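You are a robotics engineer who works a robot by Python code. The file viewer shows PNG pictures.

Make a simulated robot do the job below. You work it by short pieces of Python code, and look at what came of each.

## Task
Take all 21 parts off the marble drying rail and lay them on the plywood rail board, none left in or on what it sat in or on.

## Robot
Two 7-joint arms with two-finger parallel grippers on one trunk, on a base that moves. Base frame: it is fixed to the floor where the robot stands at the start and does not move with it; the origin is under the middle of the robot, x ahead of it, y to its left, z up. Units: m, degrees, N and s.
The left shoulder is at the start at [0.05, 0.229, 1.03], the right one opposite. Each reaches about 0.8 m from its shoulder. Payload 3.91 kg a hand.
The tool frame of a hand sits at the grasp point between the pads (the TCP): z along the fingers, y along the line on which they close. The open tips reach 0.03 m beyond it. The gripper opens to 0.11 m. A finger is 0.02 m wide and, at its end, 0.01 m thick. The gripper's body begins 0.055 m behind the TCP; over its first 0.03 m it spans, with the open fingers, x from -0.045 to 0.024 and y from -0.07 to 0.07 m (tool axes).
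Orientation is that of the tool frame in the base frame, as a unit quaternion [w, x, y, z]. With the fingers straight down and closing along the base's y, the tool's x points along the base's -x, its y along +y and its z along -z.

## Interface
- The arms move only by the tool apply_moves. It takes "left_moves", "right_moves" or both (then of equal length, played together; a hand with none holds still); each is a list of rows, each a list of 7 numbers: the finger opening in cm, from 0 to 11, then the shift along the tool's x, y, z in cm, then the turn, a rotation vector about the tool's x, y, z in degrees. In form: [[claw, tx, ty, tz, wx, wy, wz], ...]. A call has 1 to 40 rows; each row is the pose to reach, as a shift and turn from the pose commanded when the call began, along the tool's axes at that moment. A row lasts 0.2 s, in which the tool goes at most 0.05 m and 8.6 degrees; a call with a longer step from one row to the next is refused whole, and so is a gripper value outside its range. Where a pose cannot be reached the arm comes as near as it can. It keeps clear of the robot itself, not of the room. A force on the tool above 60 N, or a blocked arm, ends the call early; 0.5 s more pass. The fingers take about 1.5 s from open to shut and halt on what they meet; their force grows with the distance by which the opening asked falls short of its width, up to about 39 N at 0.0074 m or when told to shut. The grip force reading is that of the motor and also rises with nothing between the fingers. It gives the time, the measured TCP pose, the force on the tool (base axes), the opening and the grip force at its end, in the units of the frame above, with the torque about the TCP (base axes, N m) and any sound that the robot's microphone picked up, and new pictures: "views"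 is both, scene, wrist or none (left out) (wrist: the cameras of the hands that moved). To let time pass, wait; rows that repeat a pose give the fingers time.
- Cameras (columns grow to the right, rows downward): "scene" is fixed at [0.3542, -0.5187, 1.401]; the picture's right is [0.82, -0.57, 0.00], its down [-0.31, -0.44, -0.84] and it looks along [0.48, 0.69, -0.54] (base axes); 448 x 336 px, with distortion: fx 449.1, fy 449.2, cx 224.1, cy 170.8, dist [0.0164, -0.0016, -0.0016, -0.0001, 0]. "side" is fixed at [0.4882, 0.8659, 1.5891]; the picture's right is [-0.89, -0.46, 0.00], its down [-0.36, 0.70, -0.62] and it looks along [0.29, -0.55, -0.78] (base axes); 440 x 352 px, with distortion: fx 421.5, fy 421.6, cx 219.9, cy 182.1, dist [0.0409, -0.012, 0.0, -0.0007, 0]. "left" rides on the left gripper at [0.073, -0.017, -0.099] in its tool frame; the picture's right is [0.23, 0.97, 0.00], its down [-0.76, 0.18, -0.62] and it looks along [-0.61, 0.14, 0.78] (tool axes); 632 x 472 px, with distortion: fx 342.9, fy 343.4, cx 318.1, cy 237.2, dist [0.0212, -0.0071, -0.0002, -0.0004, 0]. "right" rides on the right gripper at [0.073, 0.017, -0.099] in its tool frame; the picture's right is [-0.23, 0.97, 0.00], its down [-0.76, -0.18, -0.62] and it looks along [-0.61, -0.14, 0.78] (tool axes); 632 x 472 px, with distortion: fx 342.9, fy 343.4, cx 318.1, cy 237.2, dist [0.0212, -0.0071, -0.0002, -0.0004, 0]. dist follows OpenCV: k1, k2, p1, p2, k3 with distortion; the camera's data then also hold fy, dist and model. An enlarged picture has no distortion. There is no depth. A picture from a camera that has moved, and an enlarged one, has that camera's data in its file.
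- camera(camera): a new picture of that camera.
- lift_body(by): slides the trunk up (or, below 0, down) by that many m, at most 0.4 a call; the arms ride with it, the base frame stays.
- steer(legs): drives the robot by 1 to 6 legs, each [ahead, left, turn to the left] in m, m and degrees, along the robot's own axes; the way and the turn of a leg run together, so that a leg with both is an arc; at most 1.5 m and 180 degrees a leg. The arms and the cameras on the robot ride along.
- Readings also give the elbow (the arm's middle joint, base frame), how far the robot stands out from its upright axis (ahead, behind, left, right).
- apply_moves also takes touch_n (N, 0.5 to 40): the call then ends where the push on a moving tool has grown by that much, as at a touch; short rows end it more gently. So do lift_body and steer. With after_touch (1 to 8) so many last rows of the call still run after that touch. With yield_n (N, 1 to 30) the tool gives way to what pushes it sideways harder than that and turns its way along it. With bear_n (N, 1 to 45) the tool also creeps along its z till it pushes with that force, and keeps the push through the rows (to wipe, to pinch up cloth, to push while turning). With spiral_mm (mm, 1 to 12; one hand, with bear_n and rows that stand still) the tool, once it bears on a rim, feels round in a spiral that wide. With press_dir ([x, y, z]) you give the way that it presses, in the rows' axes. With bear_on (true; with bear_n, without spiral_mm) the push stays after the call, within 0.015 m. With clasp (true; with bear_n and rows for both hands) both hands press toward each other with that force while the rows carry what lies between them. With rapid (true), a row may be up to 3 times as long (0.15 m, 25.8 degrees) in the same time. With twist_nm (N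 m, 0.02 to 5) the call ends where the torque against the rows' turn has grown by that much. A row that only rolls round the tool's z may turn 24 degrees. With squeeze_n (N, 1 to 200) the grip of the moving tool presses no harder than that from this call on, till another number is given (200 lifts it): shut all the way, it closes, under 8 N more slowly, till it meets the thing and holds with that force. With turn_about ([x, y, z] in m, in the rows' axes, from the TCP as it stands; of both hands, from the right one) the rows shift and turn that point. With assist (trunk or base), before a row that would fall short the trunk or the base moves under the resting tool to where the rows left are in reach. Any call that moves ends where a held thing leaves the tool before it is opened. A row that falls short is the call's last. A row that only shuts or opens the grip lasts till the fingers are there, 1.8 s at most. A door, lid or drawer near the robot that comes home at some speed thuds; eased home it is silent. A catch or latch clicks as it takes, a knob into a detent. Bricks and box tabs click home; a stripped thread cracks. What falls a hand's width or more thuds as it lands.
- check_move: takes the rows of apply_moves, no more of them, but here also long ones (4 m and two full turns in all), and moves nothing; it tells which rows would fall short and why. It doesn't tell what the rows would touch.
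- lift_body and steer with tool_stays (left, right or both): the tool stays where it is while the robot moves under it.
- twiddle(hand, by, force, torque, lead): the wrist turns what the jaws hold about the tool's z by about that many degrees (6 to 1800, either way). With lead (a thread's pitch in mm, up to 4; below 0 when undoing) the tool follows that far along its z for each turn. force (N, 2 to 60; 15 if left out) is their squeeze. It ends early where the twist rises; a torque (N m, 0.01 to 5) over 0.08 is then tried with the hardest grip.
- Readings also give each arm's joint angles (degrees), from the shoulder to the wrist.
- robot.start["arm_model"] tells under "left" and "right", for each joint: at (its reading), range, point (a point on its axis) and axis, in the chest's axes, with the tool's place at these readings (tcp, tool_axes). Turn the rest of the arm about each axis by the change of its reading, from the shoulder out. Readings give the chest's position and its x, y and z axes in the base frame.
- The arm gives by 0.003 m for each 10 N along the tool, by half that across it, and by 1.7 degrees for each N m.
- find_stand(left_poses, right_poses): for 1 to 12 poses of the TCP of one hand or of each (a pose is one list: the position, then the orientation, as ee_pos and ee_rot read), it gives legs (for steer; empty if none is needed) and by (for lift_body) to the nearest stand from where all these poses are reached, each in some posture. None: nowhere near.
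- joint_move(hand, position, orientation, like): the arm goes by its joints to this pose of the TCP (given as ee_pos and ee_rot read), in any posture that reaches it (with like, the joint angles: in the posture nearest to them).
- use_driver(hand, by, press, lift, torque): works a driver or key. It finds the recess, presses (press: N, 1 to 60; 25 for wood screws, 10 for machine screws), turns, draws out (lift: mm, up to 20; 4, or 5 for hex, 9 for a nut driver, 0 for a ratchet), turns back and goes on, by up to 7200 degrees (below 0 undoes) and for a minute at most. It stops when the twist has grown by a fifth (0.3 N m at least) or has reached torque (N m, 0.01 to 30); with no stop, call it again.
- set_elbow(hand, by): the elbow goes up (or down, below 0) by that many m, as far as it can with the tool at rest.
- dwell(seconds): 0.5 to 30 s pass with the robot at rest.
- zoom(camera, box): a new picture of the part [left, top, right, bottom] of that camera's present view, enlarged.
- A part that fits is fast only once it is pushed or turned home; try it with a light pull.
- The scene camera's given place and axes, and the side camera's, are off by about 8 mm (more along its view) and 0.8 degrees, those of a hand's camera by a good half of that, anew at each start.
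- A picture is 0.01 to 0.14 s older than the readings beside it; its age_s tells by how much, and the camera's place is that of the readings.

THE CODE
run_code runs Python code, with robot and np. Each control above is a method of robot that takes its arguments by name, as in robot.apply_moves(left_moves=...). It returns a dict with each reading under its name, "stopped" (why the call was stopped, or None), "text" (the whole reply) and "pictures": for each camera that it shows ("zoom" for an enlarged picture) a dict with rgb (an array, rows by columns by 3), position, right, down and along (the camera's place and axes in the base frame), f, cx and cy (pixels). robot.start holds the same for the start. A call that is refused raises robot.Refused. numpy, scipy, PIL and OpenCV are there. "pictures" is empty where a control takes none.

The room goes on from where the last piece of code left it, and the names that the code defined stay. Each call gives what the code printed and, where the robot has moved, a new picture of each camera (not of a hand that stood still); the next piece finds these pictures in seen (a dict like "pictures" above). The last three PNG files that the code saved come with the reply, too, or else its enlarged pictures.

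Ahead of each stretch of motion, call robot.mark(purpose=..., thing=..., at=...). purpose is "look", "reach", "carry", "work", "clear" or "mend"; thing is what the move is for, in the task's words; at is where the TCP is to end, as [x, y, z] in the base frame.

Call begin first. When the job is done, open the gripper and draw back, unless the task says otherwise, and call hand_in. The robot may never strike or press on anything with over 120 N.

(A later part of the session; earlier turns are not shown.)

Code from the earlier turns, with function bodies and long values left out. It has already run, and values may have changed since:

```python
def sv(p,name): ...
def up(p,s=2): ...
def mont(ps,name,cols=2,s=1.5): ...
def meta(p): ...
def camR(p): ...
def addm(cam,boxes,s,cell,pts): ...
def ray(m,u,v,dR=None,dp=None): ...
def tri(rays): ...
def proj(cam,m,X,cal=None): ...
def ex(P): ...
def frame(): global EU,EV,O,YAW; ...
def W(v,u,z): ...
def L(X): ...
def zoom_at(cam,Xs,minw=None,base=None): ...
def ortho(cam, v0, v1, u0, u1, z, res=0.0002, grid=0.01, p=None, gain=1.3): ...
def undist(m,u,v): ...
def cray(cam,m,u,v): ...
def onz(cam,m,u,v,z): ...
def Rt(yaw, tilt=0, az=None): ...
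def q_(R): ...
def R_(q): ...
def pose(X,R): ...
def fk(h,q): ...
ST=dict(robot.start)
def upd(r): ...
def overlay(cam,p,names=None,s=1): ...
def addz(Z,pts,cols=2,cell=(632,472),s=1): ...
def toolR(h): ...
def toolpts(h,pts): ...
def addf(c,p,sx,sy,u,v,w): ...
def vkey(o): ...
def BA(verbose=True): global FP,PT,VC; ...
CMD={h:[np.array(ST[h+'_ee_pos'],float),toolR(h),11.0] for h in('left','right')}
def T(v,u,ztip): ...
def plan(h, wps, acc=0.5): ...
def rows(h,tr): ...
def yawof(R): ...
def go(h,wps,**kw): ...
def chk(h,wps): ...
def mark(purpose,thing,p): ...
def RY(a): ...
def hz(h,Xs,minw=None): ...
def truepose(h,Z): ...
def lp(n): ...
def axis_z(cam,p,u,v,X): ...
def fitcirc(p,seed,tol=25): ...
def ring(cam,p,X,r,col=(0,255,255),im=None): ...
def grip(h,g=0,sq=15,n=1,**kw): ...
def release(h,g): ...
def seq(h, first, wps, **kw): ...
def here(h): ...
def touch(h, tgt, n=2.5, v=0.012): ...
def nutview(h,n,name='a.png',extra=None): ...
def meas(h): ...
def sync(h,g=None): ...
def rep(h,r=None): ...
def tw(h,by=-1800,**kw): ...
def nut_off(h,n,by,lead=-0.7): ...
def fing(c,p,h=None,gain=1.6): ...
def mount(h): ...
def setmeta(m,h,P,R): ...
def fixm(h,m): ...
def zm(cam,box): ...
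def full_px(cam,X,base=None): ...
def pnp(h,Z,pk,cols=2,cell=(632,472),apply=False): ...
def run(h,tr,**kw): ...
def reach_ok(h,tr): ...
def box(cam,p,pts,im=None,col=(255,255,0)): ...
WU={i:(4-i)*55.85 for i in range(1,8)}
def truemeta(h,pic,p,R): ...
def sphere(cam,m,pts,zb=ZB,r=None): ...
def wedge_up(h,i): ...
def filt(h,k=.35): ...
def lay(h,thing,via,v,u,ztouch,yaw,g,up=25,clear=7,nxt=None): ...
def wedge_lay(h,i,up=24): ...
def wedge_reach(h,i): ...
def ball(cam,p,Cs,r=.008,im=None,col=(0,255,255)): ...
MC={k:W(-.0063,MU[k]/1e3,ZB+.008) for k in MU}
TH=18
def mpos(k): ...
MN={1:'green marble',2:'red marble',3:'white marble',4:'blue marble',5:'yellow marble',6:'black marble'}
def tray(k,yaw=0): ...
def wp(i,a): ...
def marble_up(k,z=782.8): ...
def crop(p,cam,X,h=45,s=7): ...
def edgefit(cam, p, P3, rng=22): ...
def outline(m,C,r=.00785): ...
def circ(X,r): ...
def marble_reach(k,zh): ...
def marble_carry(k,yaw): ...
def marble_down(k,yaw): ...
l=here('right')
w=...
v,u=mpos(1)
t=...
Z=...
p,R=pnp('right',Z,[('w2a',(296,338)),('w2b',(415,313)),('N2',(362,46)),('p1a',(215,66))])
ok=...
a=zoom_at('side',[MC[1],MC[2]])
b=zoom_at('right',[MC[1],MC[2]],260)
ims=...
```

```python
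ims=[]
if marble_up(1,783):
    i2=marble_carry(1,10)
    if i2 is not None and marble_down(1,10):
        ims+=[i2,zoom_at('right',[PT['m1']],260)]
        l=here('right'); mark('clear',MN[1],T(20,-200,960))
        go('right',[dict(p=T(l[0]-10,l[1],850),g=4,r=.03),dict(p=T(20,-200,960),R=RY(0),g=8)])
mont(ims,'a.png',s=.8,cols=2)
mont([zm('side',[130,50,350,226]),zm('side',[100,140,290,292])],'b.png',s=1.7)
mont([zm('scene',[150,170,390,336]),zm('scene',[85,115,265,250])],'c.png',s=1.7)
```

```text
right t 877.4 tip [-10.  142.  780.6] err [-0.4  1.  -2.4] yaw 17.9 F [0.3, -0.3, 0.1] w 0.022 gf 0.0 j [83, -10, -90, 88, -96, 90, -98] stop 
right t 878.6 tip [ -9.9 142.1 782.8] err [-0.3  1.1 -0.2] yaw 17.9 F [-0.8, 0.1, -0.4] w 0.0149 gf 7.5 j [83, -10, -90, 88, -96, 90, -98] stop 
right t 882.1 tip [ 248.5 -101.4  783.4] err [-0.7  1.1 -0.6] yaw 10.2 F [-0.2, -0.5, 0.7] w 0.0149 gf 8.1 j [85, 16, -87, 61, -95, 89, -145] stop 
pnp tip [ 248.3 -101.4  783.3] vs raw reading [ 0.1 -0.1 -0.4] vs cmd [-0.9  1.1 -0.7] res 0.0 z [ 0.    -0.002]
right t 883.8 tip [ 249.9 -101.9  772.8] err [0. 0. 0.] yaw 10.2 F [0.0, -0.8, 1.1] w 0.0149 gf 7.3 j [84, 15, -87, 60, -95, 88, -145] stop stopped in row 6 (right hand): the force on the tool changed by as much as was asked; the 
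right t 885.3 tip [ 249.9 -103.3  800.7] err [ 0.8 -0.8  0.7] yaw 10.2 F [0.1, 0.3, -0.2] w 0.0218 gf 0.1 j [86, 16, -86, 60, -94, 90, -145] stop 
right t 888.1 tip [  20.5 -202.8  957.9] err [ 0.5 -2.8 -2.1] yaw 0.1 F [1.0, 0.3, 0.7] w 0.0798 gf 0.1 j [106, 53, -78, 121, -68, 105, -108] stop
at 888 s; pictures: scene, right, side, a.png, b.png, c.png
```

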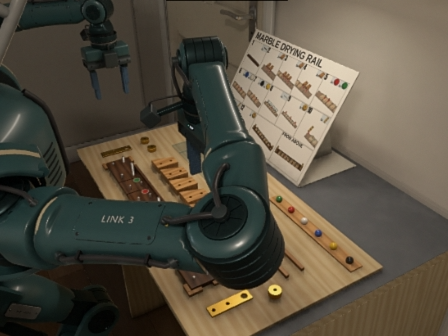

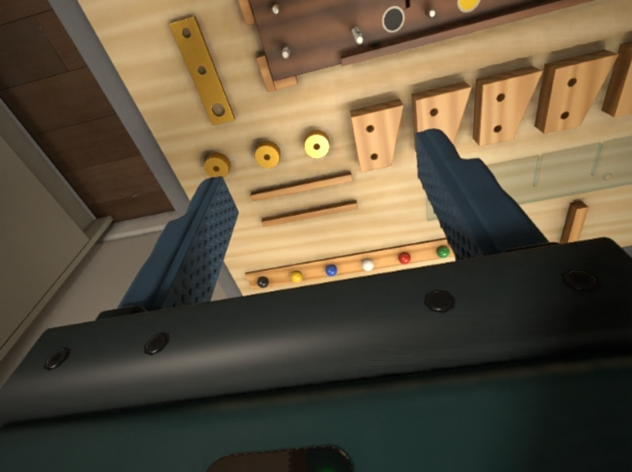

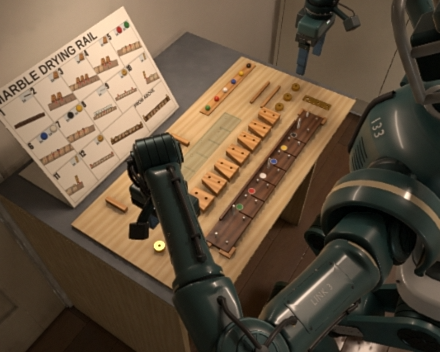

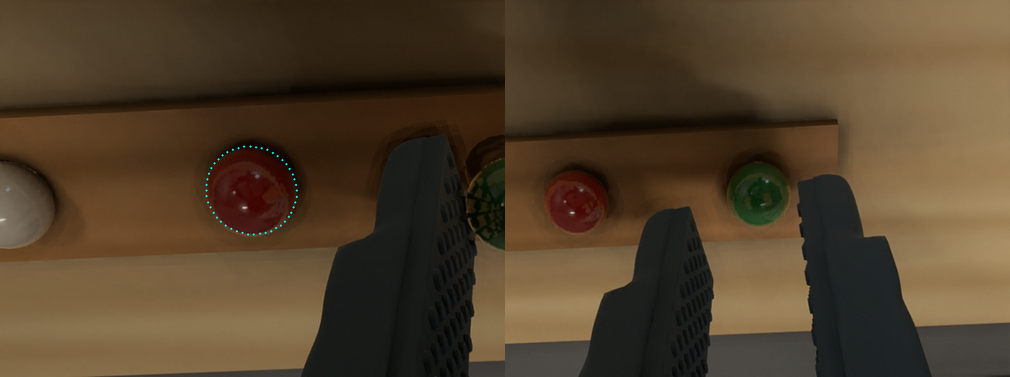

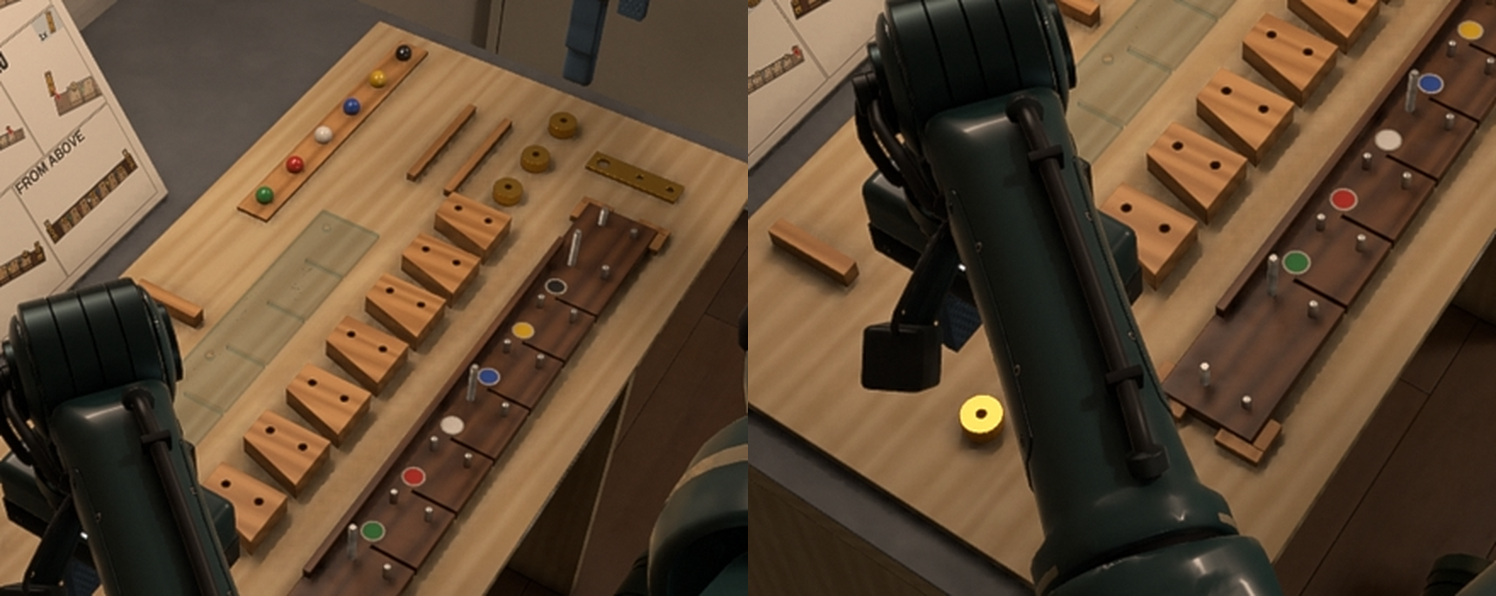

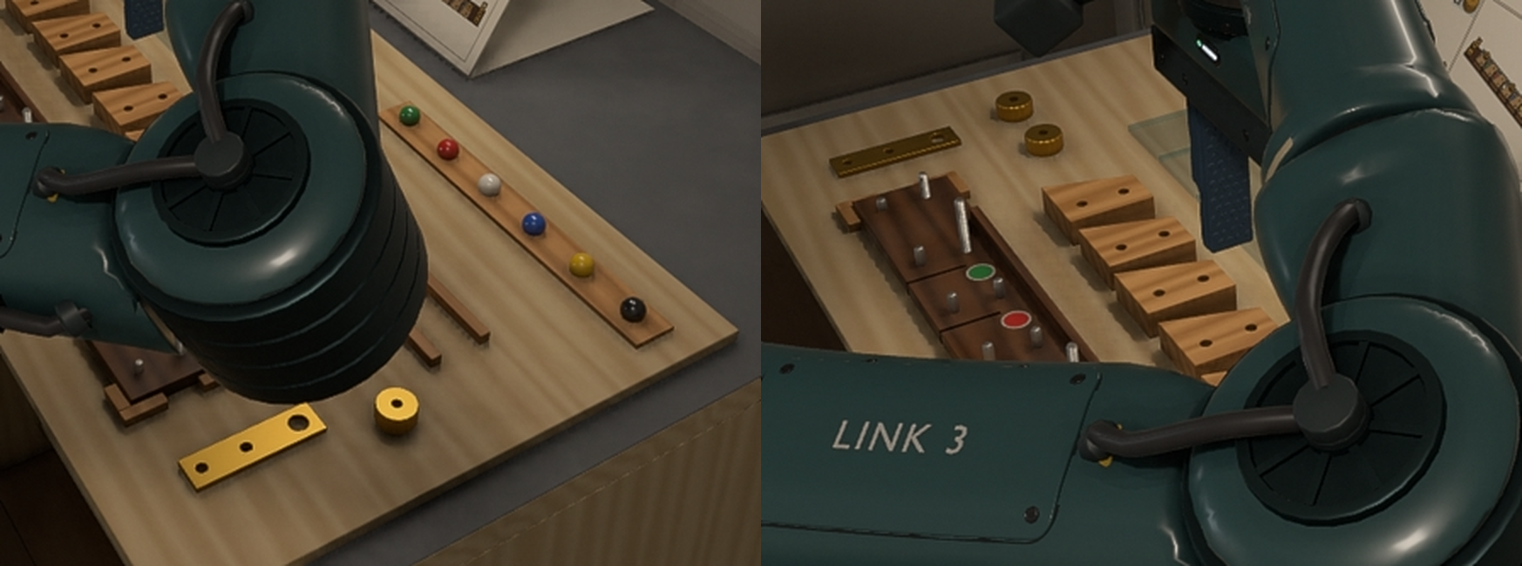

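Request:
hand_in()

```text
Handed in.
```

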